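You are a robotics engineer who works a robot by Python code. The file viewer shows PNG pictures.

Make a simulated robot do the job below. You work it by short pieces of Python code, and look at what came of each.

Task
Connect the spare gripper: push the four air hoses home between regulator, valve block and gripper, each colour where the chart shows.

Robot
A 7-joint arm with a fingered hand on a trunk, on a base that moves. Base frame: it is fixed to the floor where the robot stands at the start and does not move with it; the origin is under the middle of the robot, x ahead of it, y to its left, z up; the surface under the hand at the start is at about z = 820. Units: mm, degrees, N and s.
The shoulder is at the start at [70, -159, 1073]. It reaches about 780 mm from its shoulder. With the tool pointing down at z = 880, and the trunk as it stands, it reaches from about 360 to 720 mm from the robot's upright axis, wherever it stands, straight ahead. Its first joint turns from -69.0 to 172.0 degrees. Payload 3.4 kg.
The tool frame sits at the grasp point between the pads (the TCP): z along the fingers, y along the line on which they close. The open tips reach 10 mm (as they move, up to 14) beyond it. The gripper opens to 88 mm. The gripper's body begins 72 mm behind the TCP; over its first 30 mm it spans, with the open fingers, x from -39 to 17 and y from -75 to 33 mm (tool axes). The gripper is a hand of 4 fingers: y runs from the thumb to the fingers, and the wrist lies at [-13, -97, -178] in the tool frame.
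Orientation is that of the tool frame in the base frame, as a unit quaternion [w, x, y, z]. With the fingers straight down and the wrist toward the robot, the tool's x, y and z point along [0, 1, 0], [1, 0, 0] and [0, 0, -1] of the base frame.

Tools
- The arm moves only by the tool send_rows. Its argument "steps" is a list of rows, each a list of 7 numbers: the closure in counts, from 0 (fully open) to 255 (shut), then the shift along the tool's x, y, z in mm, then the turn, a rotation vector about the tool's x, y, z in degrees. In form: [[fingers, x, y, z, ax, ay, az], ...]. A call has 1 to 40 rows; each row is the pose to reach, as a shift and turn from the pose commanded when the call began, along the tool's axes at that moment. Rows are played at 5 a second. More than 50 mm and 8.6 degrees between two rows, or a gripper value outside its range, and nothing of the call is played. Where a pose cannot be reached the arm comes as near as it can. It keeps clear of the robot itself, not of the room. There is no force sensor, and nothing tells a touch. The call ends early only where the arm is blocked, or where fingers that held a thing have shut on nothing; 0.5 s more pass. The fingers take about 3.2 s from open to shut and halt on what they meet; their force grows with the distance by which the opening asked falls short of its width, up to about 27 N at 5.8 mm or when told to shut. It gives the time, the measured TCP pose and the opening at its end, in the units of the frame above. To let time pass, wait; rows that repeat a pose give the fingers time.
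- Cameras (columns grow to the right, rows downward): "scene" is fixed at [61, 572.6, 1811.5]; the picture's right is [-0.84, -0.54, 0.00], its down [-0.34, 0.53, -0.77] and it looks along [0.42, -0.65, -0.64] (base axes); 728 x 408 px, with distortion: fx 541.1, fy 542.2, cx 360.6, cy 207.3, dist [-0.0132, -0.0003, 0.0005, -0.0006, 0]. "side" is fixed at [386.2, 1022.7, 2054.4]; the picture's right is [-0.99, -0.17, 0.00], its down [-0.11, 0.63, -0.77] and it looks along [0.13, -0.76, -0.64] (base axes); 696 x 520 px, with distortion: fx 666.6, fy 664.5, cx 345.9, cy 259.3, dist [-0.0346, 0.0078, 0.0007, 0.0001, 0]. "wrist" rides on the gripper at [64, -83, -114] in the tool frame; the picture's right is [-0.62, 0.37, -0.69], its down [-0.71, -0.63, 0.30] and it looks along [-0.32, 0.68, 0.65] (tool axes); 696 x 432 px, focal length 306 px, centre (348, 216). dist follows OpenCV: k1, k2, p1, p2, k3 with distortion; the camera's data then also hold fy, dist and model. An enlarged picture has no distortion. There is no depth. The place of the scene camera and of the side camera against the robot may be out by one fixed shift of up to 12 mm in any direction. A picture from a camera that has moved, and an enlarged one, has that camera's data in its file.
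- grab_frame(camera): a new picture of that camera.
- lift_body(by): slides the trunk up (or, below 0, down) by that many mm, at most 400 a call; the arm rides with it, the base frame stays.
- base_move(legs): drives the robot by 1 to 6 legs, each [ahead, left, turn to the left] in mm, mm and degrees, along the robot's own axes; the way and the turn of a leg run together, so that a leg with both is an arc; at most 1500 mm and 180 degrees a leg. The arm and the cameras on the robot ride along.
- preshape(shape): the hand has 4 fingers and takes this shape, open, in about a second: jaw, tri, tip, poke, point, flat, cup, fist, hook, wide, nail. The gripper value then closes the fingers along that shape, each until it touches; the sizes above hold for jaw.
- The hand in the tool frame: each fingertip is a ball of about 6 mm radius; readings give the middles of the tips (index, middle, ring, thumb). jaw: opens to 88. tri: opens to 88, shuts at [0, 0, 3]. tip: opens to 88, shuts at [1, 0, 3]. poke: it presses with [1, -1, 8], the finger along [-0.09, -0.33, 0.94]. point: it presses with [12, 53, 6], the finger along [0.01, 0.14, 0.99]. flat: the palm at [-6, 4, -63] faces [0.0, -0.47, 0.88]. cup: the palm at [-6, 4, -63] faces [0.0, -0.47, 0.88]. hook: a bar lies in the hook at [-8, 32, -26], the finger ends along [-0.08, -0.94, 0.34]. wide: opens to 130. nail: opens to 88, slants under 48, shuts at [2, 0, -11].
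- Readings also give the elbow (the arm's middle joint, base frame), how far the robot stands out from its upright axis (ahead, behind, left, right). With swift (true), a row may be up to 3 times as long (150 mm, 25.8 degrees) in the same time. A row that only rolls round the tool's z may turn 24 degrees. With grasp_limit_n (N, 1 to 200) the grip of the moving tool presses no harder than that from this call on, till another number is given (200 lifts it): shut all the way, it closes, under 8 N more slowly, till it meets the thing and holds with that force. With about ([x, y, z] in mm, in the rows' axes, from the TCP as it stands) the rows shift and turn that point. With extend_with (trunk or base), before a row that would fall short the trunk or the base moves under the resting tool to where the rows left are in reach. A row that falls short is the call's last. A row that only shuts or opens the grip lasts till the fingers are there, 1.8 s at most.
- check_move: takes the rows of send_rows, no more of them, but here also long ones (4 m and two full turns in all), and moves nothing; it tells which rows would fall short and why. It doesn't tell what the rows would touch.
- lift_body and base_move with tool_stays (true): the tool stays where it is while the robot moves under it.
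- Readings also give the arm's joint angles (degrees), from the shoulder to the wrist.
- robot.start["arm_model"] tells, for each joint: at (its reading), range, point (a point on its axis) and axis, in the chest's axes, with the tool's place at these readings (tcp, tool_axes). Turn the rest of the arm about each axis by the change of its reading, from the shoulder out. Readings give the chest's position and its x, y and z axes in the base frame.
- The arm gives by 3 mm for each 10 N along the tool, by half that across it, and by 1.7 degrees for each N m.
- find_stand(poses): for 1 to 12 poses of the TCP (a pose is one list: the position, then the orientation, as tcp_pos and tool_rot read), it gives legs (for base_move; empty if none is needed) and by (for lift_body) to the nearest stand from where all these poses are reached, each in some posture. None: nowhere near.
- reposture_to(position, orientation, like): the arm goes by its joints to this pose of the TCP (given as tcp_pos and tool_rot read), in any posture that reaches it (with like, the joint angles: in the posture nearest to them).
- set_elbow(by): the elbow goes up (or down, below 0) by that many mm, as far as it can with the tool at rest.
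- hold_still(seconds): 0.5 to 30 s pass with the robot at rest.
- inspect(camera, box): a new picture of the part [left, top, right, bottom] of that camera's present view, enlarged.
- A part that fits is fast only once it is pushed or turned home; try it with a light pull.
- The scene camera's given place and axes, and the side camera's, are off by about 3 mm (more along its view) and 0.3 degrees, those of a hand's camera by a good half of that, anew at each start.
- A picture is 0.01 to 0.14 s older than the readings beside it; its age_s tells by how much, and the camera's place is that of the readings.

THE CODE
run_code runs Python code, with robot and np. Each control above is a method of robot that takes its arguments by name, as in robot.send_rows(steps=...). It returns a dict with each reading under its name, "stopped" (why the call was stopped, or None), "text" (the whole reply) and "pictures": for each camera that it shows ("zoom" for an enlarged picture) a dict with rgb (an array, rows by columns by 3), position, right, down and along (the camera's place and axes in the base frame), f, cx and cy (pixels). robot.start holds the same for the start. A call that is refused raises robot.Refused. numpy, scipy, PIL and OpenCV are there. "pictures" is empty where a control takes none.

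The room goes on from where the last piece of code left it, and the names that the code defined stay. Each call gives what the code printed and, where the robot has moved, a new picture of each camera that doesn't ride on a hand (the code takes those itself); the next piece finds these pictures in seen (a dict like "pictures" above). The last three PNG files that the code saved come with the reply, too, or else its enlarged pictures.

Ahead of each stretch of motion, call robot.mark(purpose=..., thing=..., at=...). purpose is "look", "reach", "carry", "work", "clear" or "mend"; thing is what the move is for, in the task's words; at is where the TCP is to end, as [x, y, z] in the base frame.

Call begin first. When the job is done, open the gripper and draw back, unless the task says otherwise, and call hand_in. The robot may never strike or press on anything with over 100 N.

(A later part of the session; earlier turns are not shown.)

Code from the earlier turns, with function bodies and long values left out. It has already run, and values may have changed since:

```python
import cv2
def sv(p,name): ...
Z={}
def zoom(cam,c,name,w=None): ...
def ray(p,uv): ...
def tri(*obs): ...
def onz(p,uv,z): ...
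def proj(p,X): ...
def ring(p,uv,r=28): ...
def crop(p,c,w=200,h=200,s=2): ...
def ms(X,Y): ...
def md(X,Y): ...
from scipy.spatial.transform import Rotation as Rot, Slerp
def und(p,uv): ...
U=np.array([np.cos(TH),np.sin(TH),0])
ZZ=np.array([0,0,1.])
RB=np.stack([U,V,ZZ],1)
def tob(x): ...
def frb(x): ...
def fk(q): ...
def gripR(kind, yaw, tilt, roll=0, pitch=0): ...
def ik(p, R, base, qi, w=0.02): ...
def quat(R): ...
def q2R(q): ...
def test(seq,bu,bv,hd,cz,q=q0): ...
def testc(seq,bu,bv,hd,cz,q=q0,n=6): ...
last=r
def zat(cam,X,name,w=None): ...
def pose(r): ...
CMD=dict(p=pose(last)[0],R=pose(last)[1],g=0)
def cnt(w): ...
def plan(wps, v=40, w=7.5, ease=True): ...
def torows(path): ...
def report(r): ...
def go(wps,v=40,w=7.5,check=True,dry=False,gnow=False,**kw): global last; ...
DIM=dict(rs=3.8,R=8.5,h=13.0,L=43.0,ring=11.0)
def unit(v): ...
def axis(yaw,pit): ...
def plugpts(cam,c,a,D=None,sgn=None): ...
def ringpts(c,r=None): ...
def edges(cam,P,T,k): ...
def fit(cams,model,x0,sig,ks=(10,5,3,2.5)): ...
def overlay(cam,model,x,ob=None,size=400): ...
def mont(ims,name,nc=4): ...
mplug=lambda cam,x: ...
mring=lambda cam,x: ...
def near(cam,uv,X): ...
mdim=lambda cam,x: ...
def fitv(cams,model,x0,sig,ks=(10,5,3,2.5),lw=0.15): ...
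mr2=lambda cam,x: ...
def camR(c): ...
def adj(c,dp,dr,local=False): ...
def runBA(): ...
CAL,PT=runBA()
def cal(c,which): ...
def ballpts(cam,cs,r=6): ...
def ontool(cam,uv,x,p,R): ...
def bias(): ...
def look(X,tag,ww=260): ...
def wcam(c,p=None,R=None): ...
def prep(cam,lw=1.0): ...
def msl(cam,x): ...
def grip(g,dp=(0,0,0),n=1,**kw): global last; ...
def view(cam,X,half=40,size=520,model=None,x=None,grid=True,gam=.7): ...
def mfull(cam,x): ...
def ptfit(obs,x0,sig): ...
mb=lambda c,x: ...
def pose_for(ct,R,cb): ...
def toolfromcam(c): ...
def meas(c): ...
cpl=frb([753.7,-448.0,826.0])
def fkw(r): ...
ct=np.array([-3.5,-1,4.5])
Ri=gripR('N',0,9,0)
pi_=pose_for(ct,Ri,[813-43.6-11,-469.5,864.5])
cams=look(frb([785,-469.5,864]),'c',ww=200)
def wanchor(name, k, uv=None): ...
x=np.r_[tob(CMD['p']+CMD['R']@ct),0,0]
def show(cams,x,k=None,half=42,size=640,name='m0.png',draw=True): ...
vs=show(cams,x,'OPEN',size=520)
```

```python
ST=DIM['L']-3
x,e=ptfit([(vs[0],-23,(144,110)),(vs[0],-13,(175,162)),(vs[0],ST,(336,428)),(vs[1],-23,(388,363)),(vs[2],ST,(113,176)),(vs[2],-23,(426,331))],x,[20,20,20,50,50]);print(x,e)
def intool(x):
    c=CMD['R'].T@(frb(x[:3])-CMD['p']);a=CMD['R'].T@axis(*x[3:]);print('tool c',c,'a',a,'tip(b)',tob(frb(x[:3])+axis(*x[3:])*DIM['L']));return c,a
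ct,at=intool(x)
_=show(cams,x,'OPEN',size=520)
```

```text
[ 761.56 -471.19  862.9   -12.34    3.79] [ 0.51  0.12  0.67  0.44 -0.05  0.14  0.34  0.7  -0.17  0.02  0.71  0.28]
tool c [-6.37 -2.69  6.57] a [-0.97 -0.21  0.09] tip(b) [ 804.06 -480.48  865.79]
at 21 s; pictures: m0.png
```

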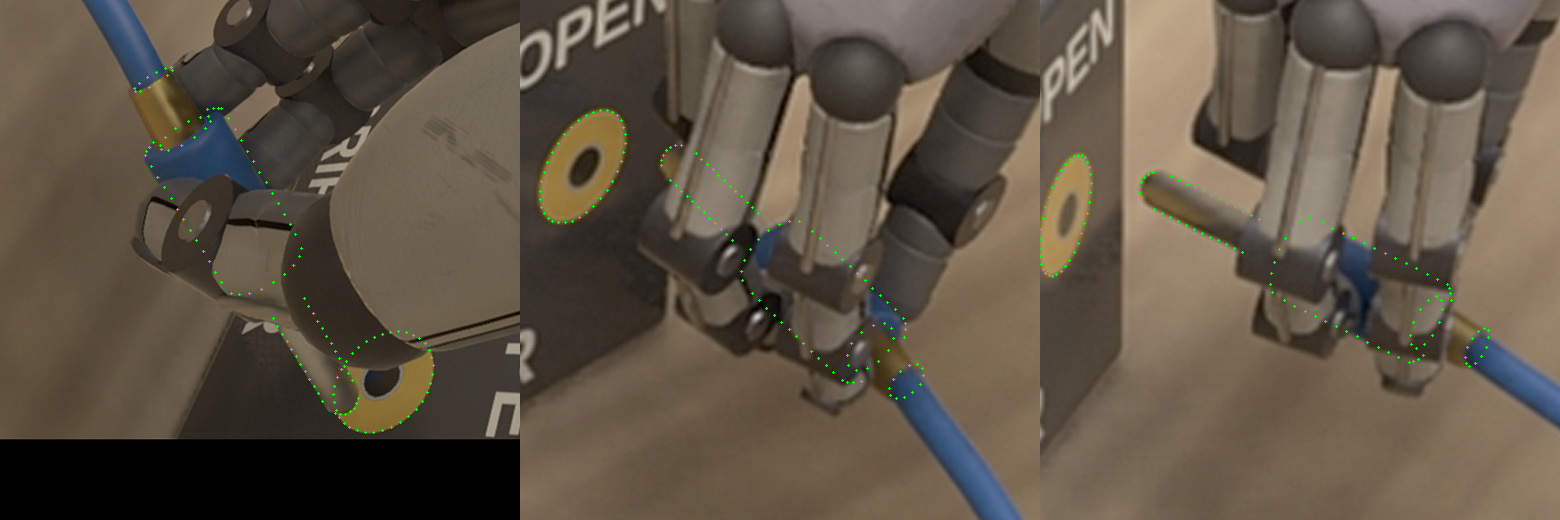

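```python
SF=-22.2;SR=-12.6
def align(k,x,gap=4,yaw=0,pit=0):
    a=axis(*x[3:]);tip=frb(x[:3])+a*DIM['L'];tt=CMD['R'].T@(tip-CMD['p'])
    dR=RB@(Rot.from_euler('ZY',[yaw,-pit],degrees=True)*Rot.from_euler('ZY',[x[3],-x[4]],degrees=True).inv()).as_matrix()@RB.T
    R=dR@CMD['R'];return PT[k]-U*gap-R@tt,R
def predict(ct,at):
    a=tob(CMD['R']@at);return np.r_[tob(CMD['p']+CMD['R']@ct),np.degrees(np.arctan2(a[1],a[0])),np.degrees(np.arcsin(a[2]))]
def lookp(k,kind,tag='c',anchor=True):
    cams=look(PT[k]-U*28,tag);zoom('wrist',(335,292) if kind=='N' else (280,235),'w_'+tag,w=232)
    cams[0]=wanchor('w_'+tag,k) if anchor else wcam(Z['w_'+tag]);return cams
p,R=align('OPEN',x,4,1.0,1.0)
robot.mark(purpose='carry',thing='blue hose to GRIPPER OPEN',at=p.tolist())
go([(p,R,255)],w=6)
cams=lookp('OPEN','N');x=predict(ct,at);print(x);vs=show(cams,x,'OPEN',size=520)
import os
def only(*keep):
    for f in os.listdir('.'):
        if f.endswith('.png') and f not in keep: os.remove(f)
only('m0.png','w_c.png')
```

```text
t 22.4 stopped None tcp(b) [ 756.44 -469.75  869.1 ] err(b) [-1.46 -0.43  0.22] rot err(b) [ 0.31 -0.07 -0.25] w 6.9 
 tips [[8.2, 9.3, 4.7], [-7.7, 7.7, 3.4], [-20.5, -4.7, -56.2], [-0.1, -12.9, 1.9]] q [86.5, 30.1, -49.8, 37.3, -98.0, 96.4, 23.9] el [ 569. -386. 1160.] chest z 1188.7
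ring OPEN offset(b) [-0.28 -1.19 -0.63] (6, 8)
[ 765.36 -470.25  863.02    1.      1.  ]
at 22 s; pictures: scene, side, w_c.png, m0.png
```

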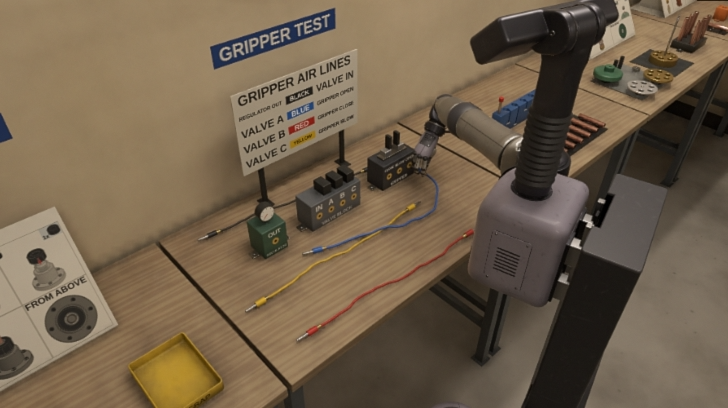

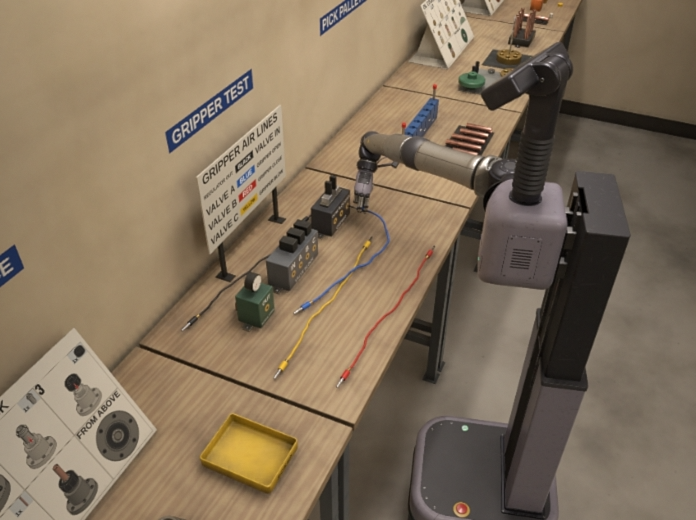

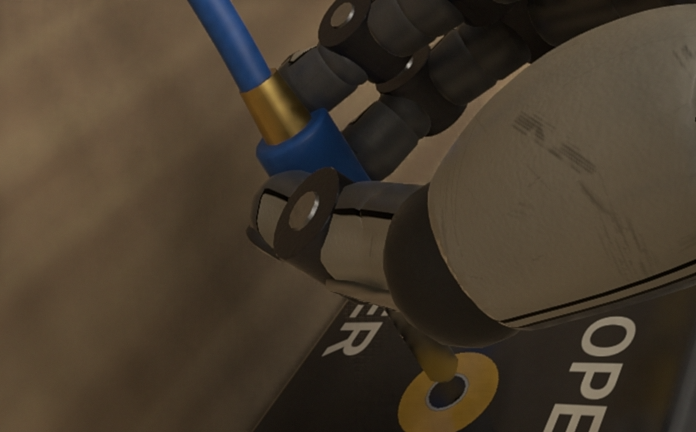

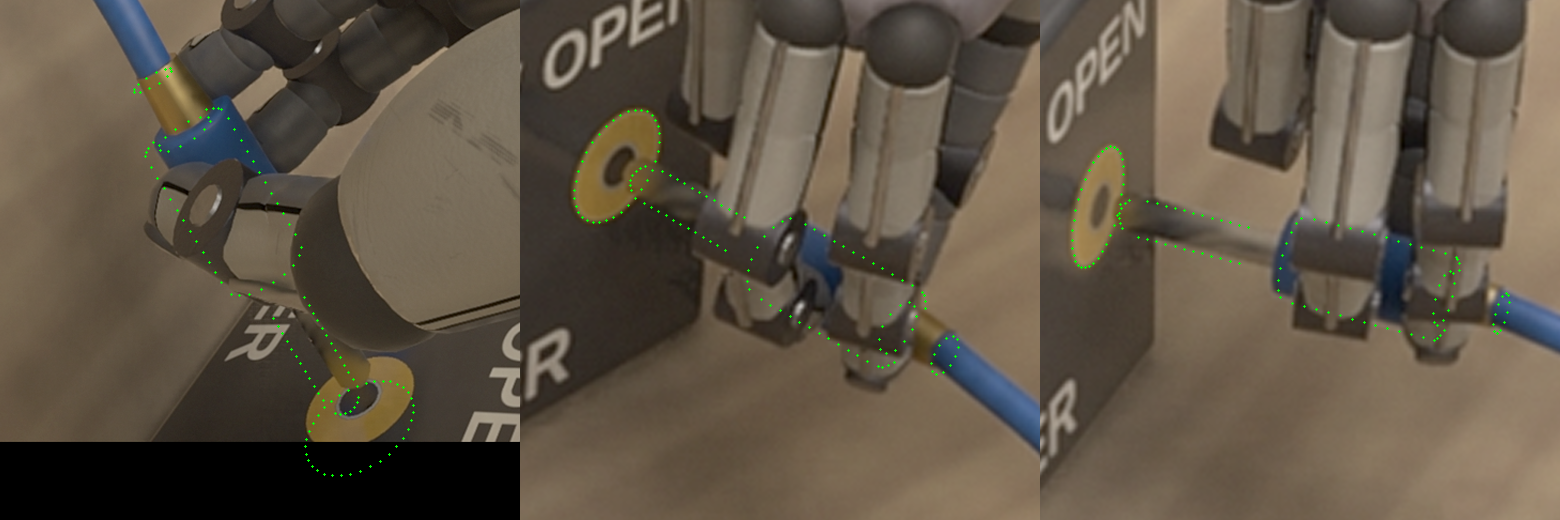

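```python
zoom('wrist',(340,305),'w_c',w=250)
def findring(c,X):
    im=c['rgb'].astype(float);m=((im[...,0]-im[...,2])/(im.sum(2)+20)>0.27)&(im[...,1]>0.55*im[...,0])&(im[...,0]>45)
    uv=proj(c,ringpts(X)[0]);c0=proj(c,X);T=np.zeros(m.shape,np.float32)
    big=proj(c,ringpts(X,12.5)[0]);cv2.fillPoly(T,[np.round(big).astype(np.int32)],-.7)
    cv2.fillPoly(T,[np.round(uv).astype(np.int32)],1);cv2.fillPoly(T,[np.round(proj(c,ringpts(X,4.3)[0])).astype(np.int32)],-.5)
    from scipy.signal import fftconvolve
    cc=fftconvolve(m.astype(np.float32),T[::-1,::-1]);H,W_=m.shape;s=cc[H-1-45:H+45,W_-1-45:W_+45];i,j=np.unravel_index(s.argmax(),s.shape)
    return c0+[j-45,i-45]
def wanchor(name,k,uv=None):
    c=wcam(Z[name]);X=near(c,findring(c,PT[k]) if uv is None else uv,PT[k])
    vv=unit(X-c['position']);e1=unit(np.cross(vv,ZZ));e2=np.cross(vv,e1)
    m=lambda cam,x: ringpts(X+x[0]*e1+x[1]*e2+x[2]*vv)
    x,q,ob=fitv([c],m,np.zeros(3),[3,3,.3],ks=(5,3,2.5),lw=.3);d=X+x[0]*e1+x[1]*e2+x[2]*vv-PT[k];print('ring',k,'offset(b)',tob(d),q)
    c['position']=c['position']-d;return c
cams[0]=wanchor('w_c','OPEN');print(tob(toolfromcam(Z['w_c'])[0]-CMD['p']),tob(fkw(last)-CMD['p']))
vs=show(cams,x,'OPEN',size=520);only('m0.png')
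```

```text
ring OPEN offset(b) [-3.82  0.87  0.25] (34, 34)
[-0.6  -1.64  0.84] [-1.44  0.43  1.09]
at 22 s; pictures: m0.png
```

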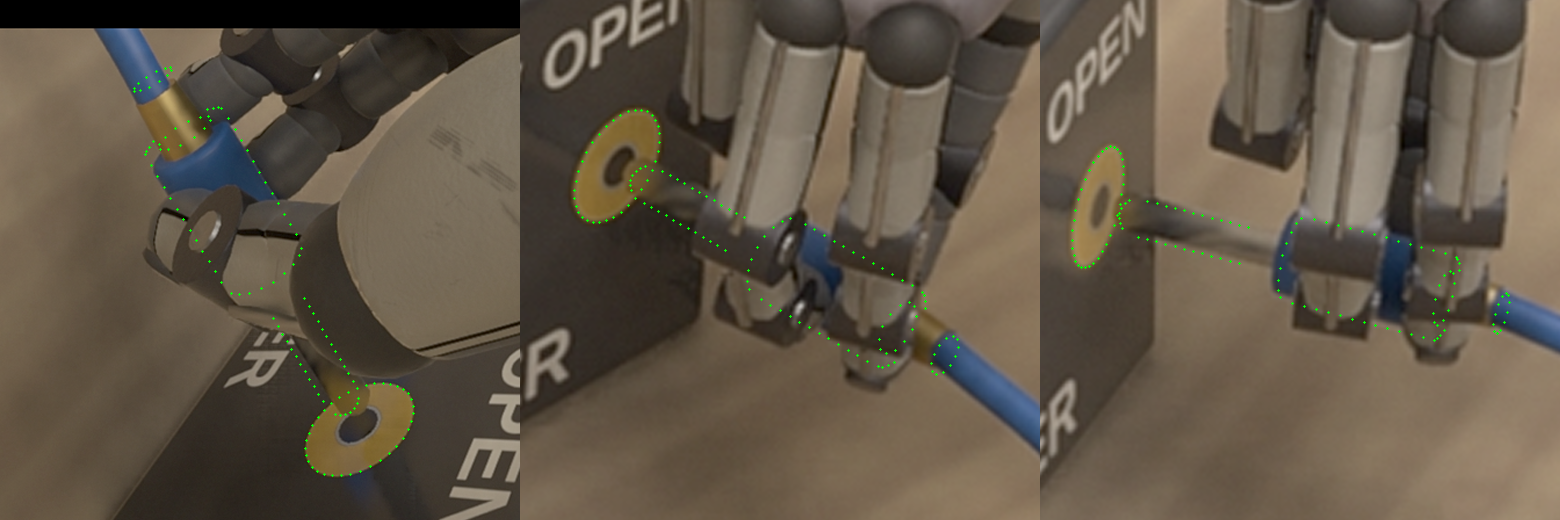

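```python
x,e=ptfit([(vs[0],SF,(157,93)),(vs[0],SR,(188,146)),(vs[0],ST,(349,397)),(vs[1],SF,(424,350)),(vs[1],ST,(125,183)),(vs[2],ST,(88,214)),(vs[2],SF,(454,305))],x,[20,20,20,50,50]);print(x,e)
ct,at=intool(x);_=show(cams,x,'OPEN',size=520)
def about(p,R,piv_t,rv):
    R2=Rot.from_rotvec(np.radians(frb(rv))).as_matrix()@R;return p+R@piv_t-R2@piv_t,R2
p,R=align('OPEN',x,2,x[3],x[4])
p2,R2=about(p+U*36,R,ct,[0,-8,0])
go([(p,R,255),(p+U*20,R,255,5),(p2,R2,255,4)],dry=True)
p2,R2=about(p+U*36,R,ct,[0,0,0])
go([(p,R,255),(p+U*20,R,255,5),(p2,R2,255,4)],dry=True)
```

```text
[ 766.37 -470.81  863.32    2.67    1.41] [-0.44 -0.06 -0.28 -0.47 -0.31 -0.01 -0.49 -0.62 -0.54 -0.48  0.35  0.13 -0.08  0.06]
tool c [-7.25 -3.46  6.35] a [-0.98 -0.18  0.08] tip(b) [ 809.91 -468.78  864.39]
10 would fall short: row 5, 6 (row 5: the arm is stretched; short by 4.0 mm and 0.0 degrees; another posture of the arm reaches the last pose; with extend_with the robot looks for a place from which the rows are in reach)
fingertips at the last pose, as now bent (base frame): [[645.0, -645.0, 861.0], [660.0, -646.0, 866.0], [658.0, -657.0, 926.0], [652.0, -667.0, 865.0]]
10 would fall short: row 5, 6, 7, 8, 9, 10 (row 5: the arm is stretched; short by 4.0 mm and 0.0 degrees; the last pose is in reach with the trunk moved by -100.0 mm; with extend_with the robot looks for a place from which the rows are in reach)
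fingertips at the last pose, as now bent (base frame): [[645.0, -645.0, 863.0], [661.0, -646.0, 866.0], [667.0, -659.0, 926.0], [652.0, -667.0, 866.0]]
at 22 s; pictures: scene, side, m0.png
```

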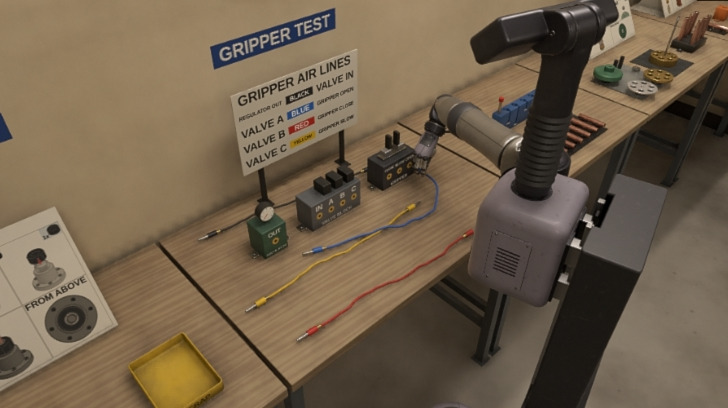

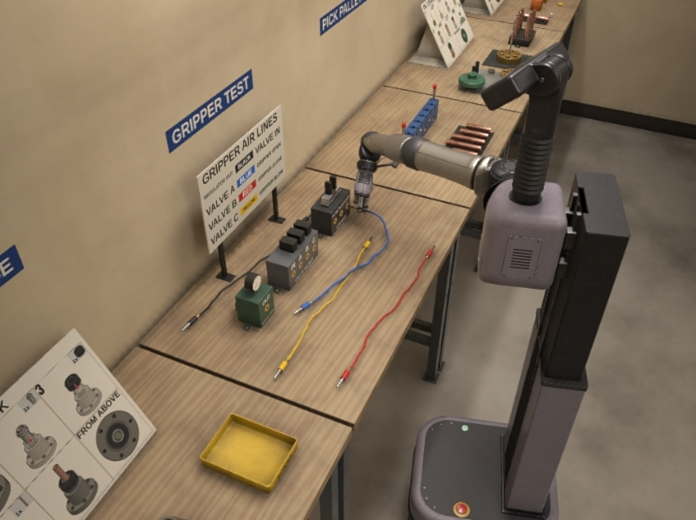

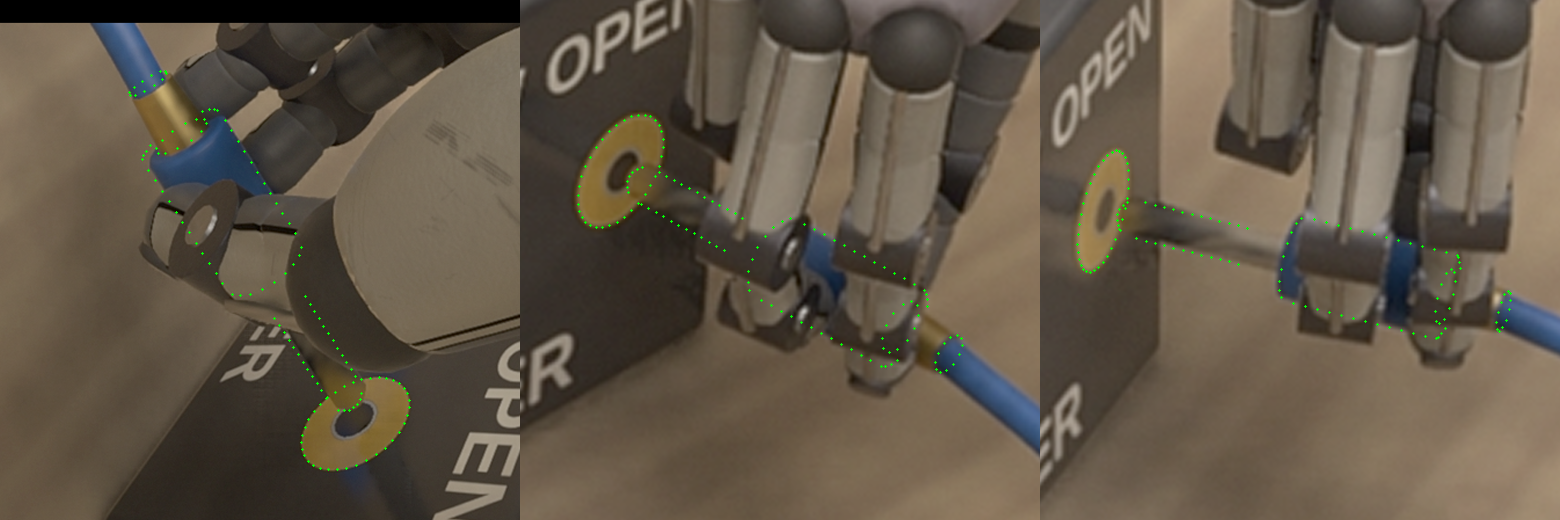

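```python
robot.mark(purpose='carry',thing='blue hose to GRIPPER OPEN',at=CMD['p'].tolist())
last=robot.base_move(legs=[[45,-14,0]],tool_stays=True);report(last);print(last['robot x, y, heading'])
cams=lookp('OPEN','N');print(tob(toolfromcam(Z['w_c'])[0]-CMD['p']));x=predict(ct,at);vs=show(cams,x,'OPEN',size=520);only('m0.png')
```

```text
t 24.3 stopped None tcp(b) [ 757.33 -469.62  869.5 ] err(b) [-0.56 -0.3   0.62] rot err(b) [0.02 0.09 0.08] w 7.4 
 tips [[6.9, 8.8, 4.2], [-8.3, 7.1, 2.9], [-20.5, -4.7, -56.2], [-1.7, -12.6, 1.6]] q [93.7, 22.6, -53.1, 61.4, -99.9, 94.5, 9.6] el [ 630. -349. 1186.] chest z 1188.5
[199.1, -212.8, 0.2]
ring OPEN offset(b) [-3.61  0.86  0.41] (25, 25)
[ 0.42 -0.8   0.57]
at 24 s; pictures: scene, side, m0.png
```

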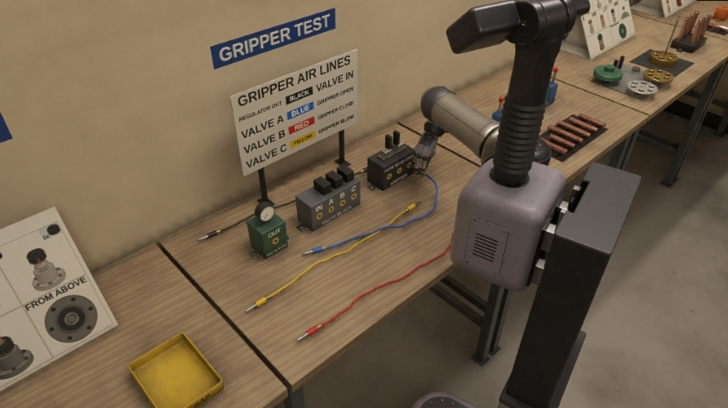

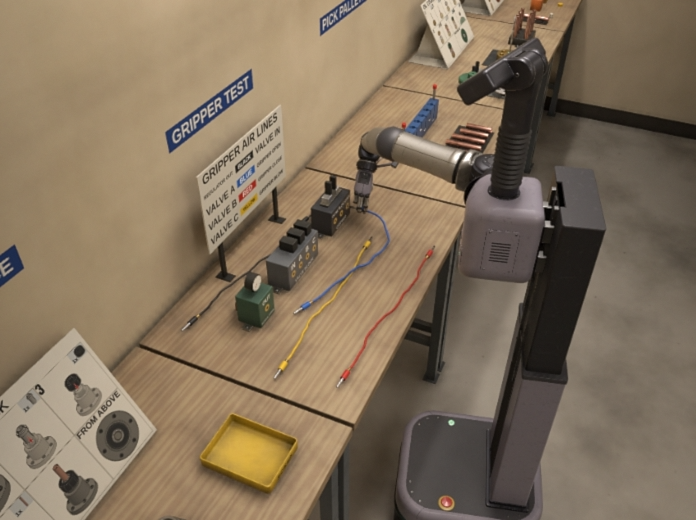

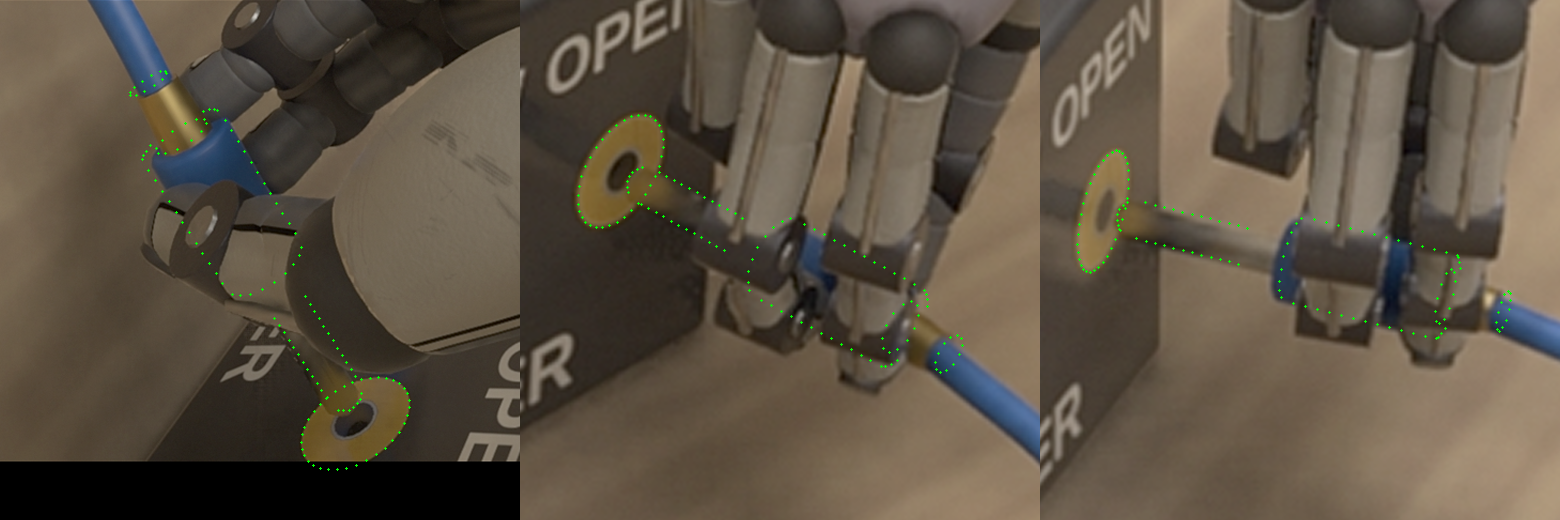

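```python
x=x+[1.0,0.0,-0.4,0,0];ct,at=intool(x)
p,R=align('OPEN',x,1,1.0,1.0)
robot.mark(purpose='work',thing='push blue hose into GRIPPER OPEN',at=(p+U*31).tolist())
go([(p,R,255),(p+U*20,R,255,5)])
cams=lookp('OPEN','N',anchor=False);x=predict(ct,at);print(x);vs=show(cams,x,'OPEN',size=520);only('m0.png','d_c.png')
```

```text
tool c [-8.18 -3.69  6.85] a [-0.98 -0.18  0.08] tip(b) [ 810.91 -468.78  863.99]
t 26.0 stopped None tcp(b) [ 778.62 -468.45  870.  ] err(b) [-0.36  0.04  0.96] rot err(b) [-0.24  0.22  0.14] w 6.6 
 tips [[8.0, 8.9, 4.0], [-7.6, 8.1, 2.9], [-20.5, -4.7, -56.2], [0.3, -12.5, 1.7]] q [91.5, 24.7, -52.1, 53.4, -98.8, 94.7, 16.3] el [ 622. -363. 1178.] chest z 1188.9
[ 788.36 -470.25  863.02    1.      1.  ]
at 26 s; pictures: scene, side, d_c.png, m0.png
```

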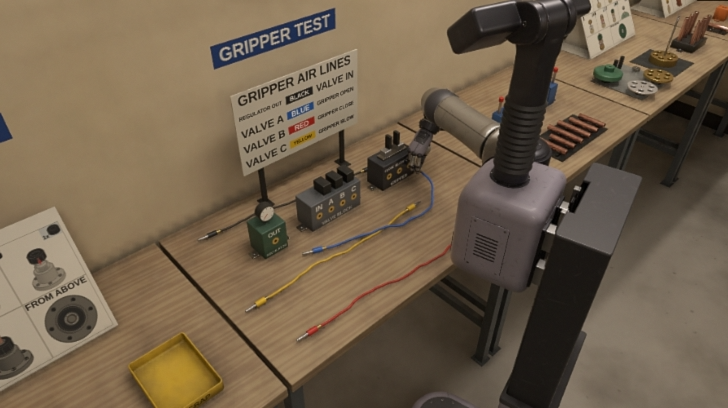

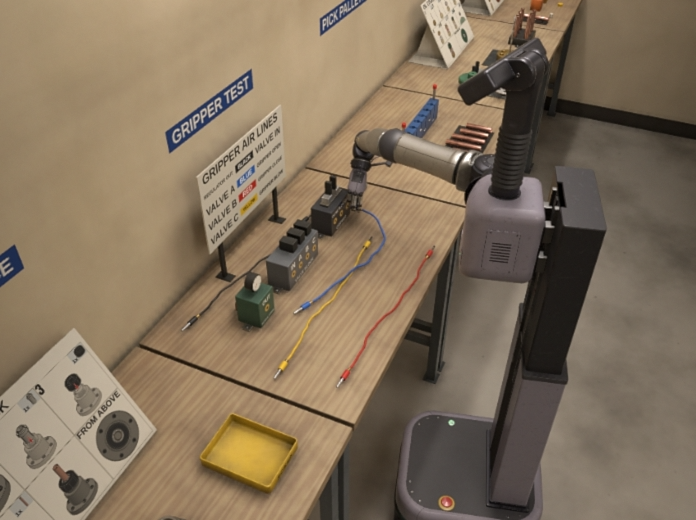

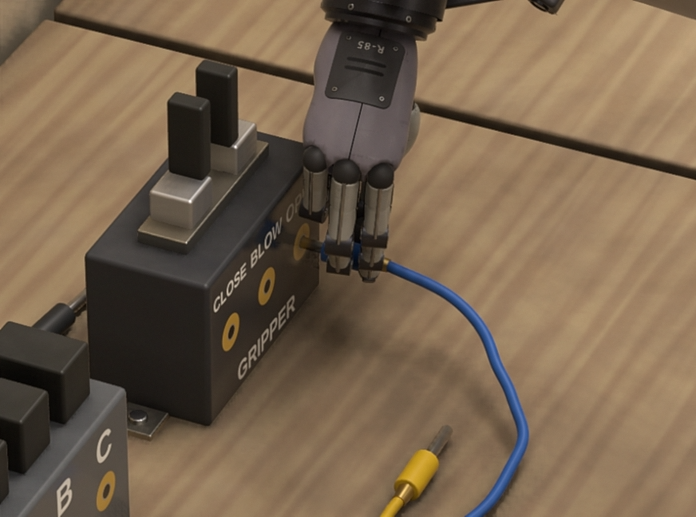

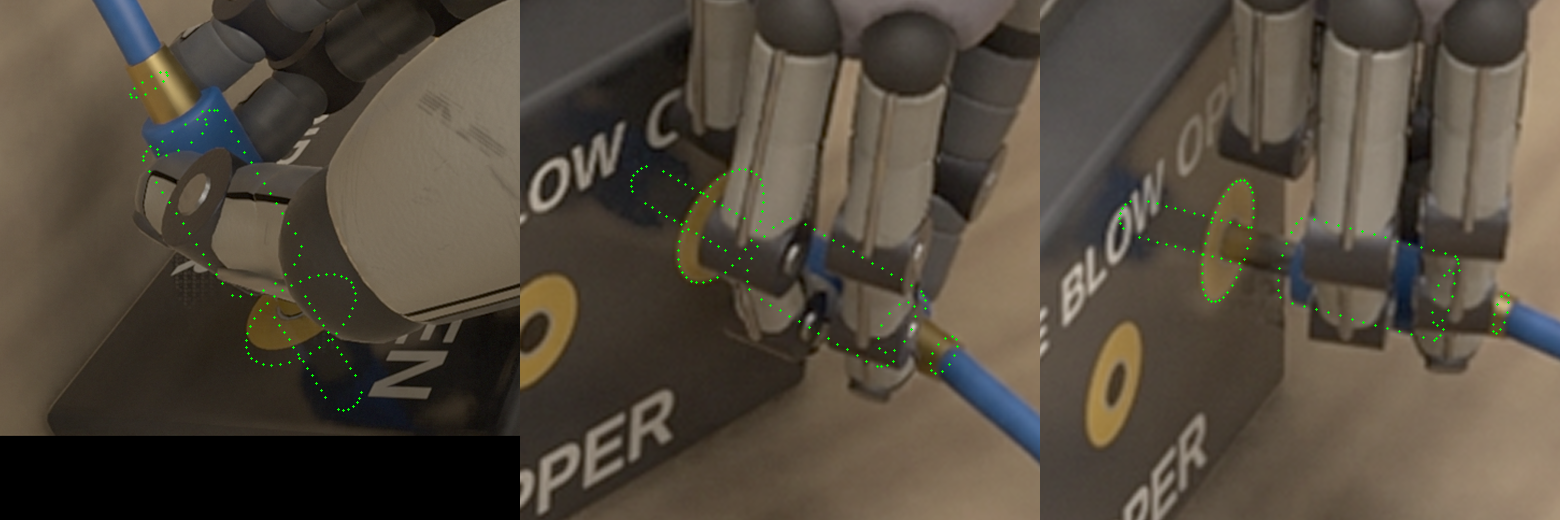

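```python
p2,R2=about(CMD['p']+U*15.5,CMD['R'],ct,[0,-7,0])
go([(p2,R2,255,4)],grasp_limit_n=15)
cams=lookp('OPEN','N',anchor=False);print(tob(toolfromcam(Z['w_c'])[0]-CMD['p']),tob(fkw(last)-CMD['p']));print(predict(ct,at))
def home(k): return np.r_[tob(PT[k])-[13,0,0],0,0]
vs=show(cams,home('OPEN'),'OPEN',size=520);only('m0.png','d_c.png')
```

```text
t 27.4 stopped None tcp(b) [ 788.52 -469.19  871.5 ] err(b) [-5.29 -0.7   3.65] rot err(b) [ 0.05  0.44 -0.09] w 7.3 
 tips [[7.3, 10.5, 3.6], [-5.3, 8.5, 2.9], [-20.5, -4.7, -56.2], [2.1, -11.2, 1.8]] q [93.1, 24.6, -51.1, 56.6, -96.0, 91.5, 10.7] el [ 625. -364. 1183.] chest z 1188.6
[-6.57 -1.11  2.39] [-5.23  0.21  2.59]
[ 803.86 -470.25  863.02    1.01    8.  ]
at 27 s; pictures: scene, side, d_c.png, m0.png
```

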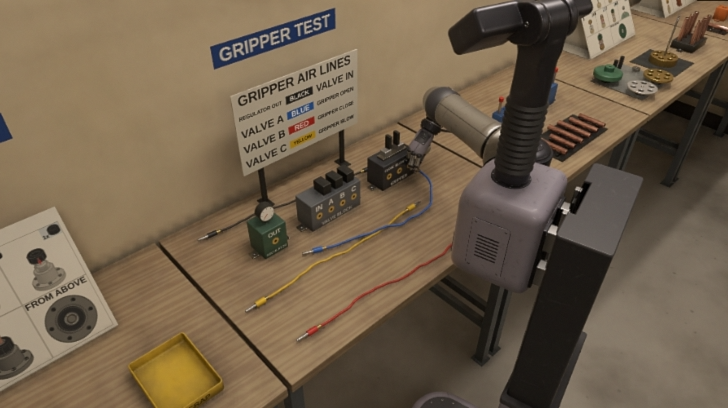

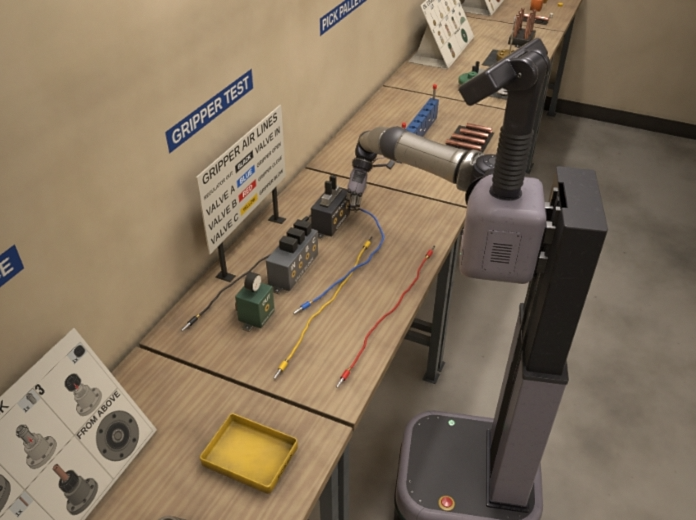

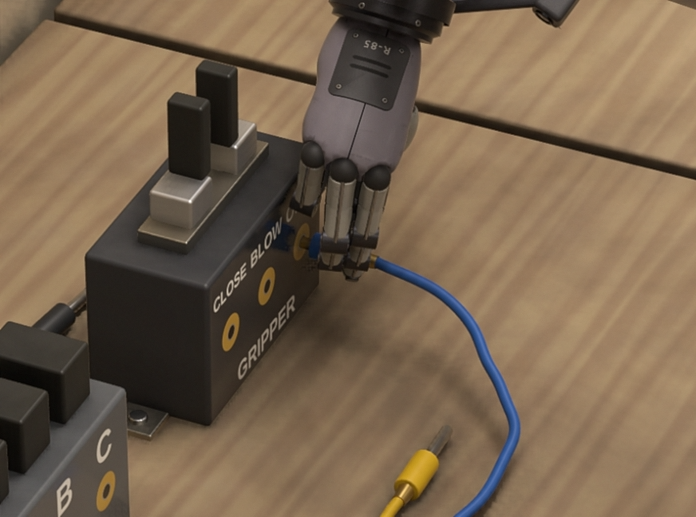

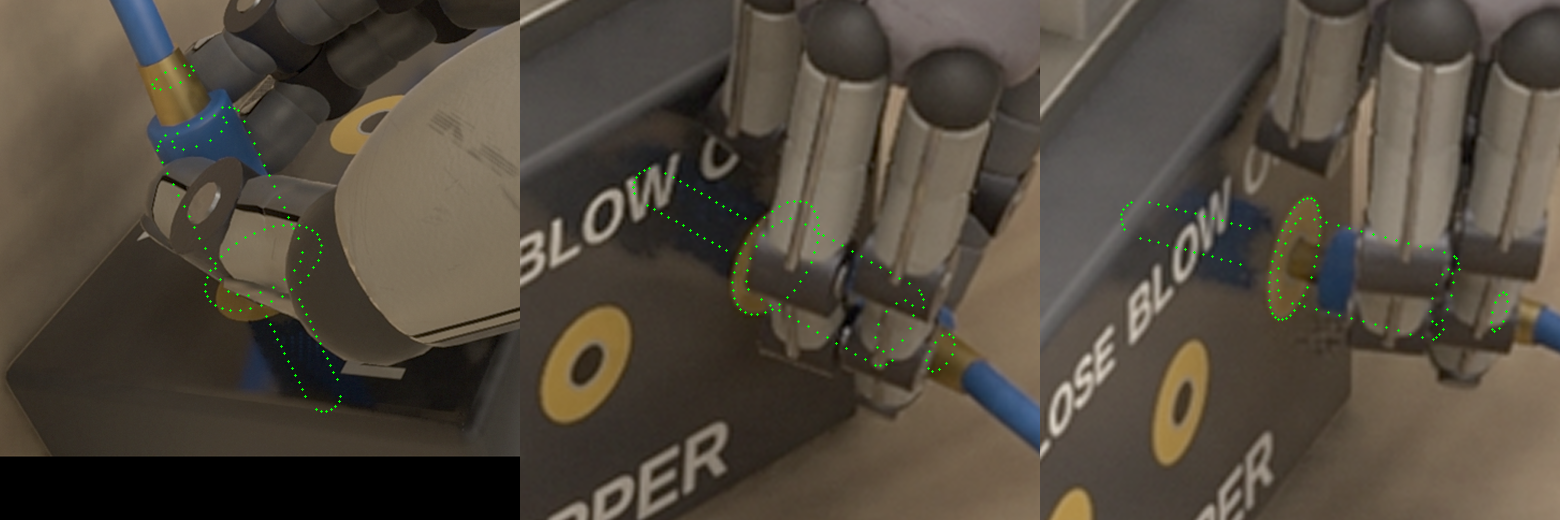

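```python
p,R=meas(Z['w_c']);cams[0]=wcam(Z['w_c'],p+frb([3.3,-.8,-.4]),R)
x=home('OPEN')-[6,0,0,0,0]
vs=show(cams,x,'OPEN',size=520,draw=False,name='m1.png')
tips=p+np.array(last['fingertips'])@R.T
mont([view(c,frb(x[:3])+ZZ*10,40,model=mb,x=x)['rgb'] for c in cams],'m0.png');only('m0.png','m1.png')
```

```text
at 27 s; pictures: m1.png, m0.png
```

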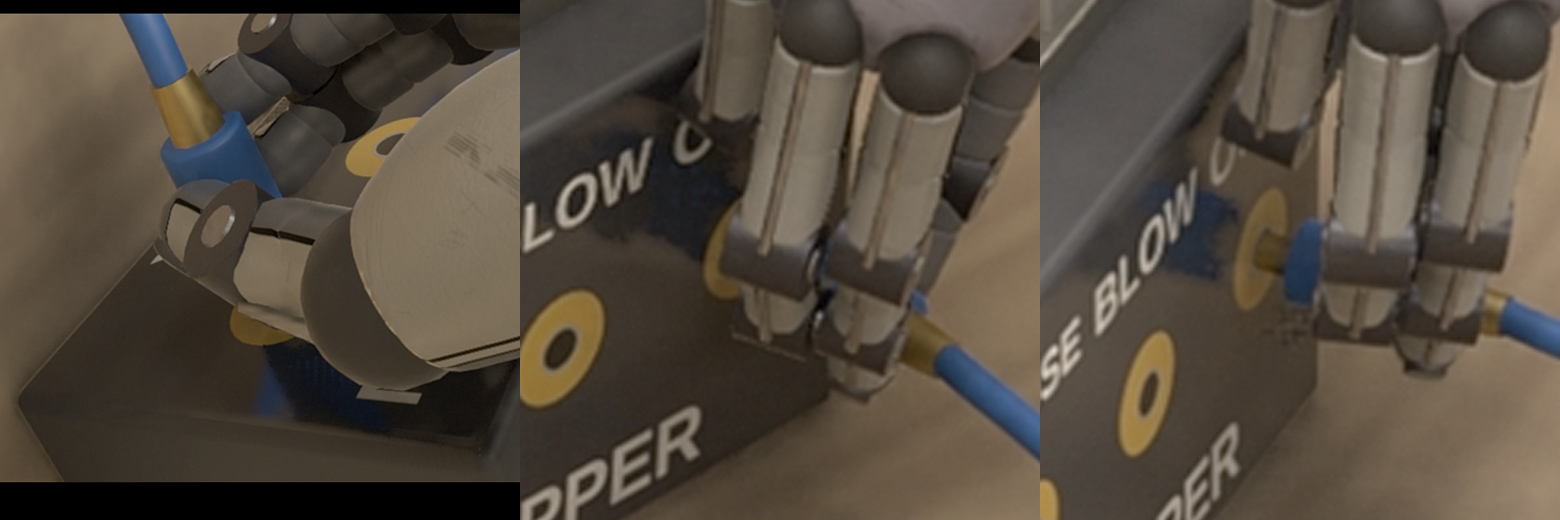

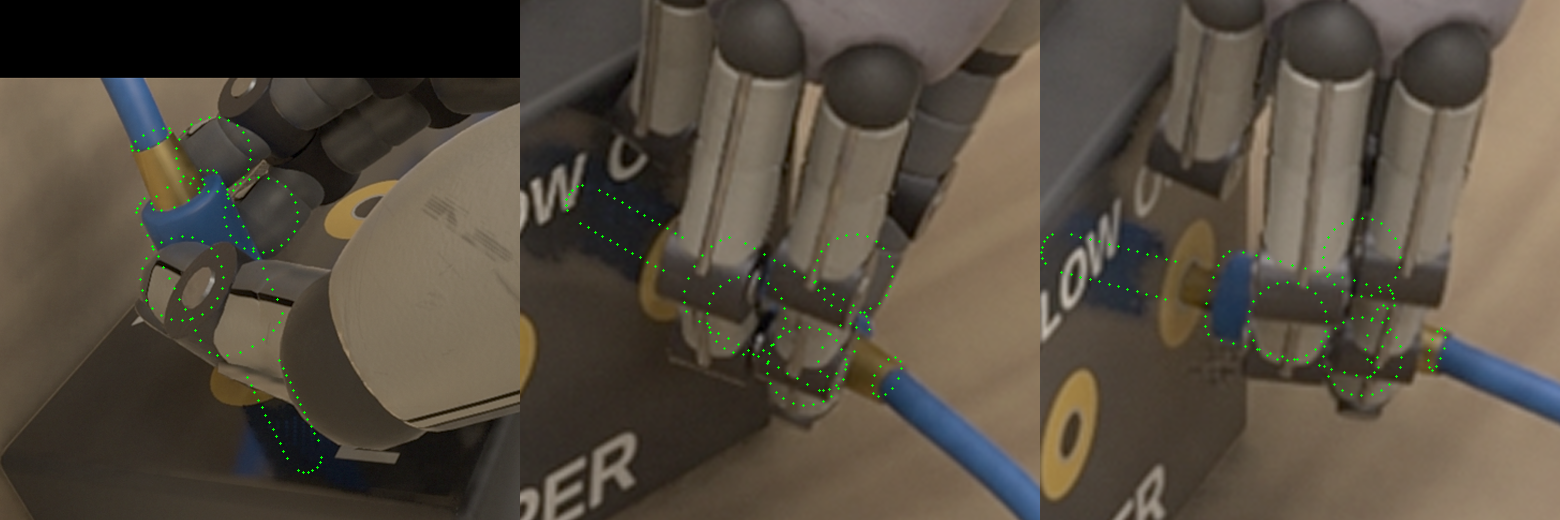

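```python
robot.mark(purpose='work',thing='light pull on blue hose at GRIPPER OPEN',at=(CMD['p']-U*11).tolist())
print(last['chest position'],last['chest axes'],last['robot x, y, heading'])
go([(CMD['p']-U*11.5,CMD['R'],255,5)])
print(last['chest position'],last['chest axes'],last['robot x, y, heading'])
cams=lookp('OPEN','N',anchor=False);print(tob(toolfromcam(Z['w_c'])[0]-CMD['p']),tob(fkw(last)-CMD['p']))
p,R=meas(Z['w_c']);cams[0]=wcam(Z['w_c'],p+frb([3.3,-.8,-.4]),R)
vs=show(cams,x,'OPEN',size=520);only('m0.png')
```

```text
[197.5, -212.7, 1188.6] [[1.0, 0.0011, 0.0021], [-0.0011, 1.0, 0.0001], [-0.0021, -0.0001, 1.0]] [198.9, -212.8, 0.2]
t 28.6 stopped None tcp(b) [ 783.53 -469.86  869.8 ] err(b) [ 1.22 -1.38  1.95] rot err(b) [-0.09  0.05 -0.11] w 6.0 
 tips [[8.7, 7.9, 4.0], [-7.1, 6.6, 2.8], [-20.5, -4.7, -56.2], [-0.7, -11.9, 2.2]] q [94.6, 23.4, -51.7, 61.1, -95.8, 90.9, 7.6] el [ 629. -354. 1189.] chest z 1189.0
[200.4, -213.2, 1189.0] [[1.0, 0.0016, -0.001], [-0.0016, 1.0, 0.0014], [0.001, -0.0014, 1.0]] [199.3, -212.9, 0.2]
[1.64 0.55 0.5 ] [0.53 0.63 2.34]
at 29 s; pictures: scene, side, m0.png
```

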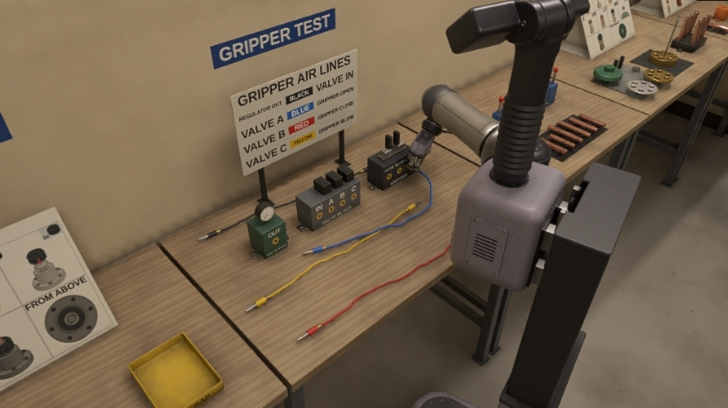

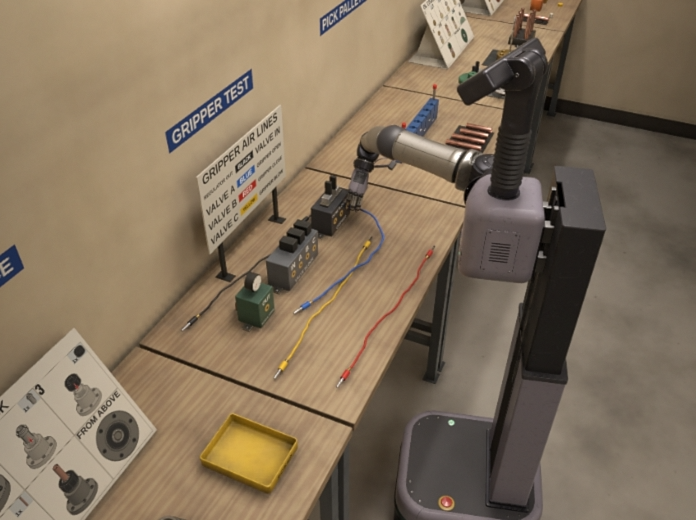

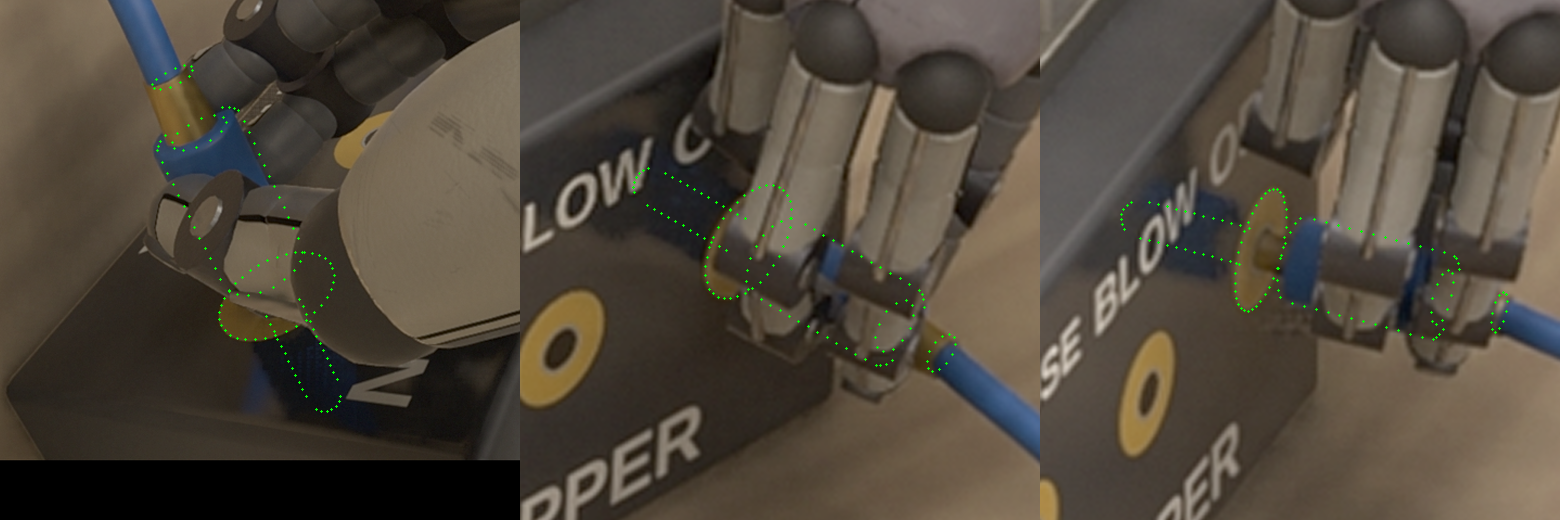

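```python
robot.mark(purpose='work',thing='push blue hose home in GRIPPER OPEN',at=(CMD['p']+U*14).tolist())
go([(CMD['p']+U*14.5,CMD['R'],255,5)],grasp_limit_n=24)
print(last['chest position'],last['chest axes'],last['robot x, y, heading'])
cams=lookp('OPEN','N',anchor=False);print(tob(toolfromcam(Z['w_c'])[0]-CMD['p']),tob(fkw(last)-CMD['p']))
p,R=meas(Z['w_c']);cams[0]=wcam(Z['w_c'],p+frb([3.3,-.8,-.4]),R)
vs=show(cams,x,'OPEN',size=520);only('m0.png')
```

```text
t 29.9 stopped None tcp(b) [ 791.42 -470.4   871.3 ] err(b) [-5.4  -1.91  3.45] rot err(b) [-0.06  0.3   0.13] w 3.8 
 tips [[2.7, 10.5, 5.4], [-7.0, 6.7, 3.8], [-20.5, -4.7, -56.2], [4.5, -9.2, 1.9]] q [93.0, 24.7, -51.2, 55.9, -95.9, 91.6, 10.9] el [ 627. -360. 1185.] chest z 1189.4
[196.6, -213.7, 1189.4] [[1.0, 0.0012, 0.002], [-0.0012, 1.0, 0.0001], [-0.002, -0.0001, 1.0]] [198.9, -212.8, 0.2]
[-6.3  -2.08  2.15] [-6.37 -1.    4.53]
at 30 s; pictures: scene, side, m0.png
```

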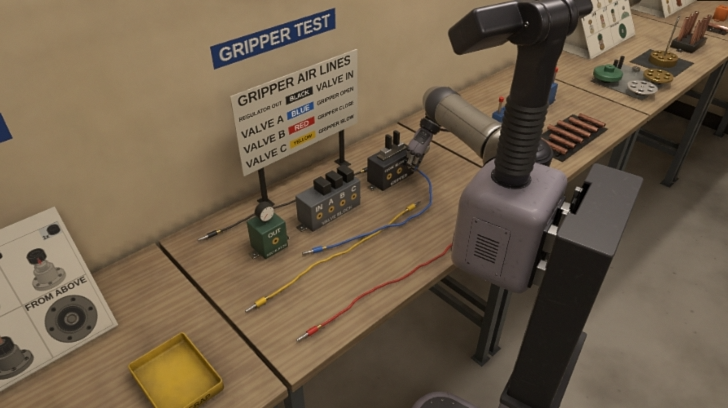

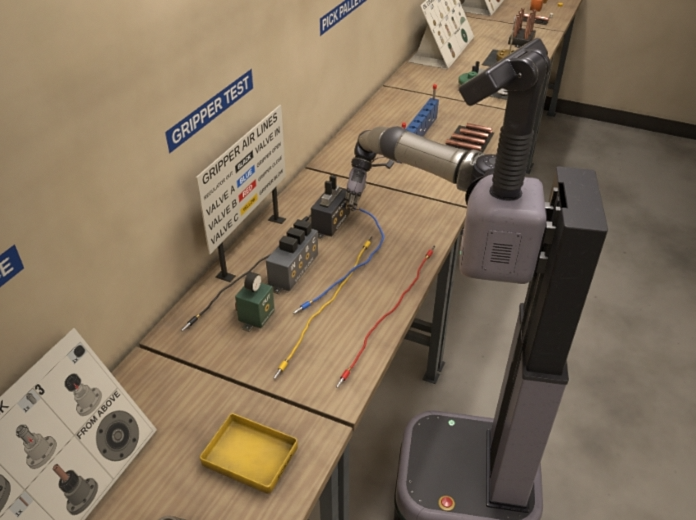

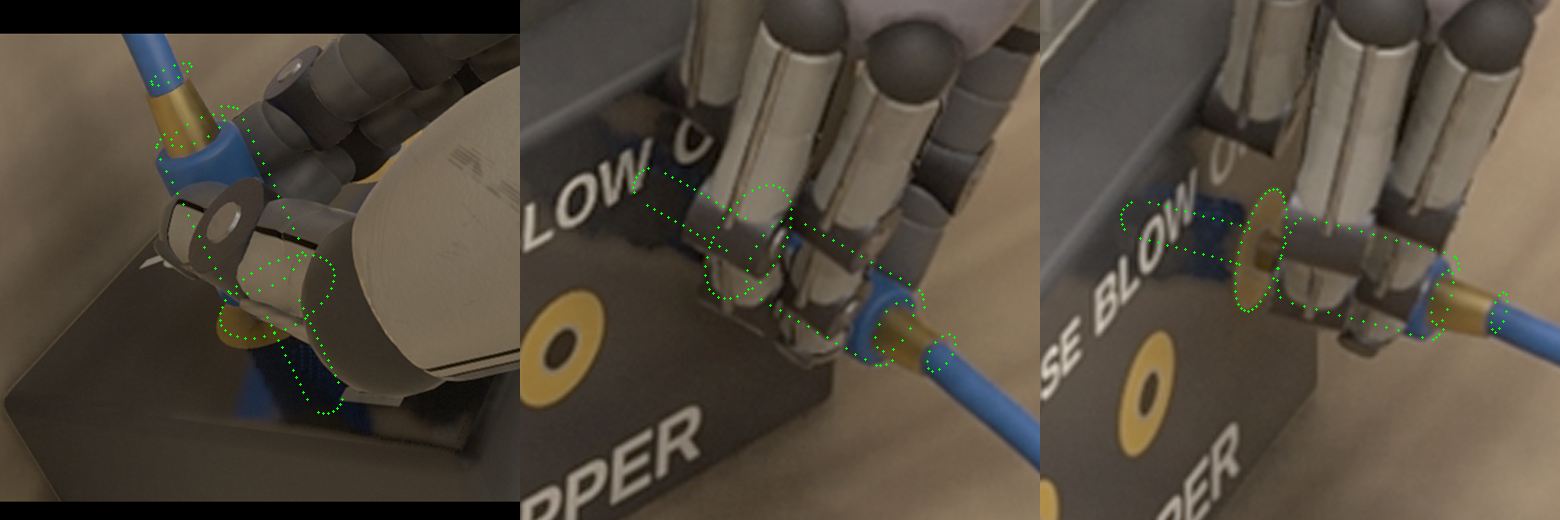

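```python
def depth(k,cams):
    def m(cam,x):
        P,T,K=plugpts(cam,frb(x[:3]),axis(x[3],x[4]));mm=(K==0)|(K==2);return P[mm],T[mm],K[mm]
    x,q,ob=fitv(cams,m,home(k)-[5.5,0,0,0,0],[5,.3,.3,1,1],ks=(6,3,2.5));print(k,'gap',round(tob(PT[k])[0]-x[0]-13,1),x,q);return x
xx,e=ptfit([(vs[1],SF,(416,352)),(vs[2],SF,(451,311))],x,[5,.3,.3,.5,.5]);print(xx,e)
robot.mark(purpose='work',thing='light pull on blue hose at GRIPPER OPEN',at=(CMD['p']-U*14).tolist())
go([(CMD['p']-U*14,CMD['R'],255,5)],grasp_limit_n=15)
print(last['chest position'],last['chest axes'],last['robot x, y, heading'])
cams=lookp('OPEN','N',anchor=False);print(tob(toolfromcam(Z['w_c'])[0]-CMD['p']),tob(fkw(last)-CMD['p']))
p,R=meas(Z['w_c']);cams[0]=wcam(Z['w_c'],p+frb([3.3,-.8,-.4]),R)
vs=show(cams,x,'OPEN',size=520);only('m0.png')
```

```text
[ 794.27 -469.44  863.63   -0.06    0.16] [-0.15 -0.21  0.21  0.03]
t 31.3 stopped None tcp(b) [ 785.24 -468.49  871.4 ] err(b) [ 2.43 -0.    3.55] rot err(b) [-0.14 -0.32 -0.01] w 2.6 
 tips [[9.2, 6.9, 4.0], [-8.7, 6.1, 3.3], [-20.5, -4.7, -56.2], [-0.3, -12.8, 3.2]] q [94.7, 23.3, -51.7, 60.7, -95.6, 91.0, 7.8] el [ 629. -356. 1189.] chest z 1188.4
[200.0, -213.3, 1188.4] [[1.0, 0.0011, -0.0004], [-0.0011, 1.0, 0.001], [0.0004, -0.001, 1.0]] [199.1, -212.8, 0.2]
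[3.38 1.34 3.22] [2.96 1.96 3.99]
at 31 s; pictures: scene, side, m0.png
```

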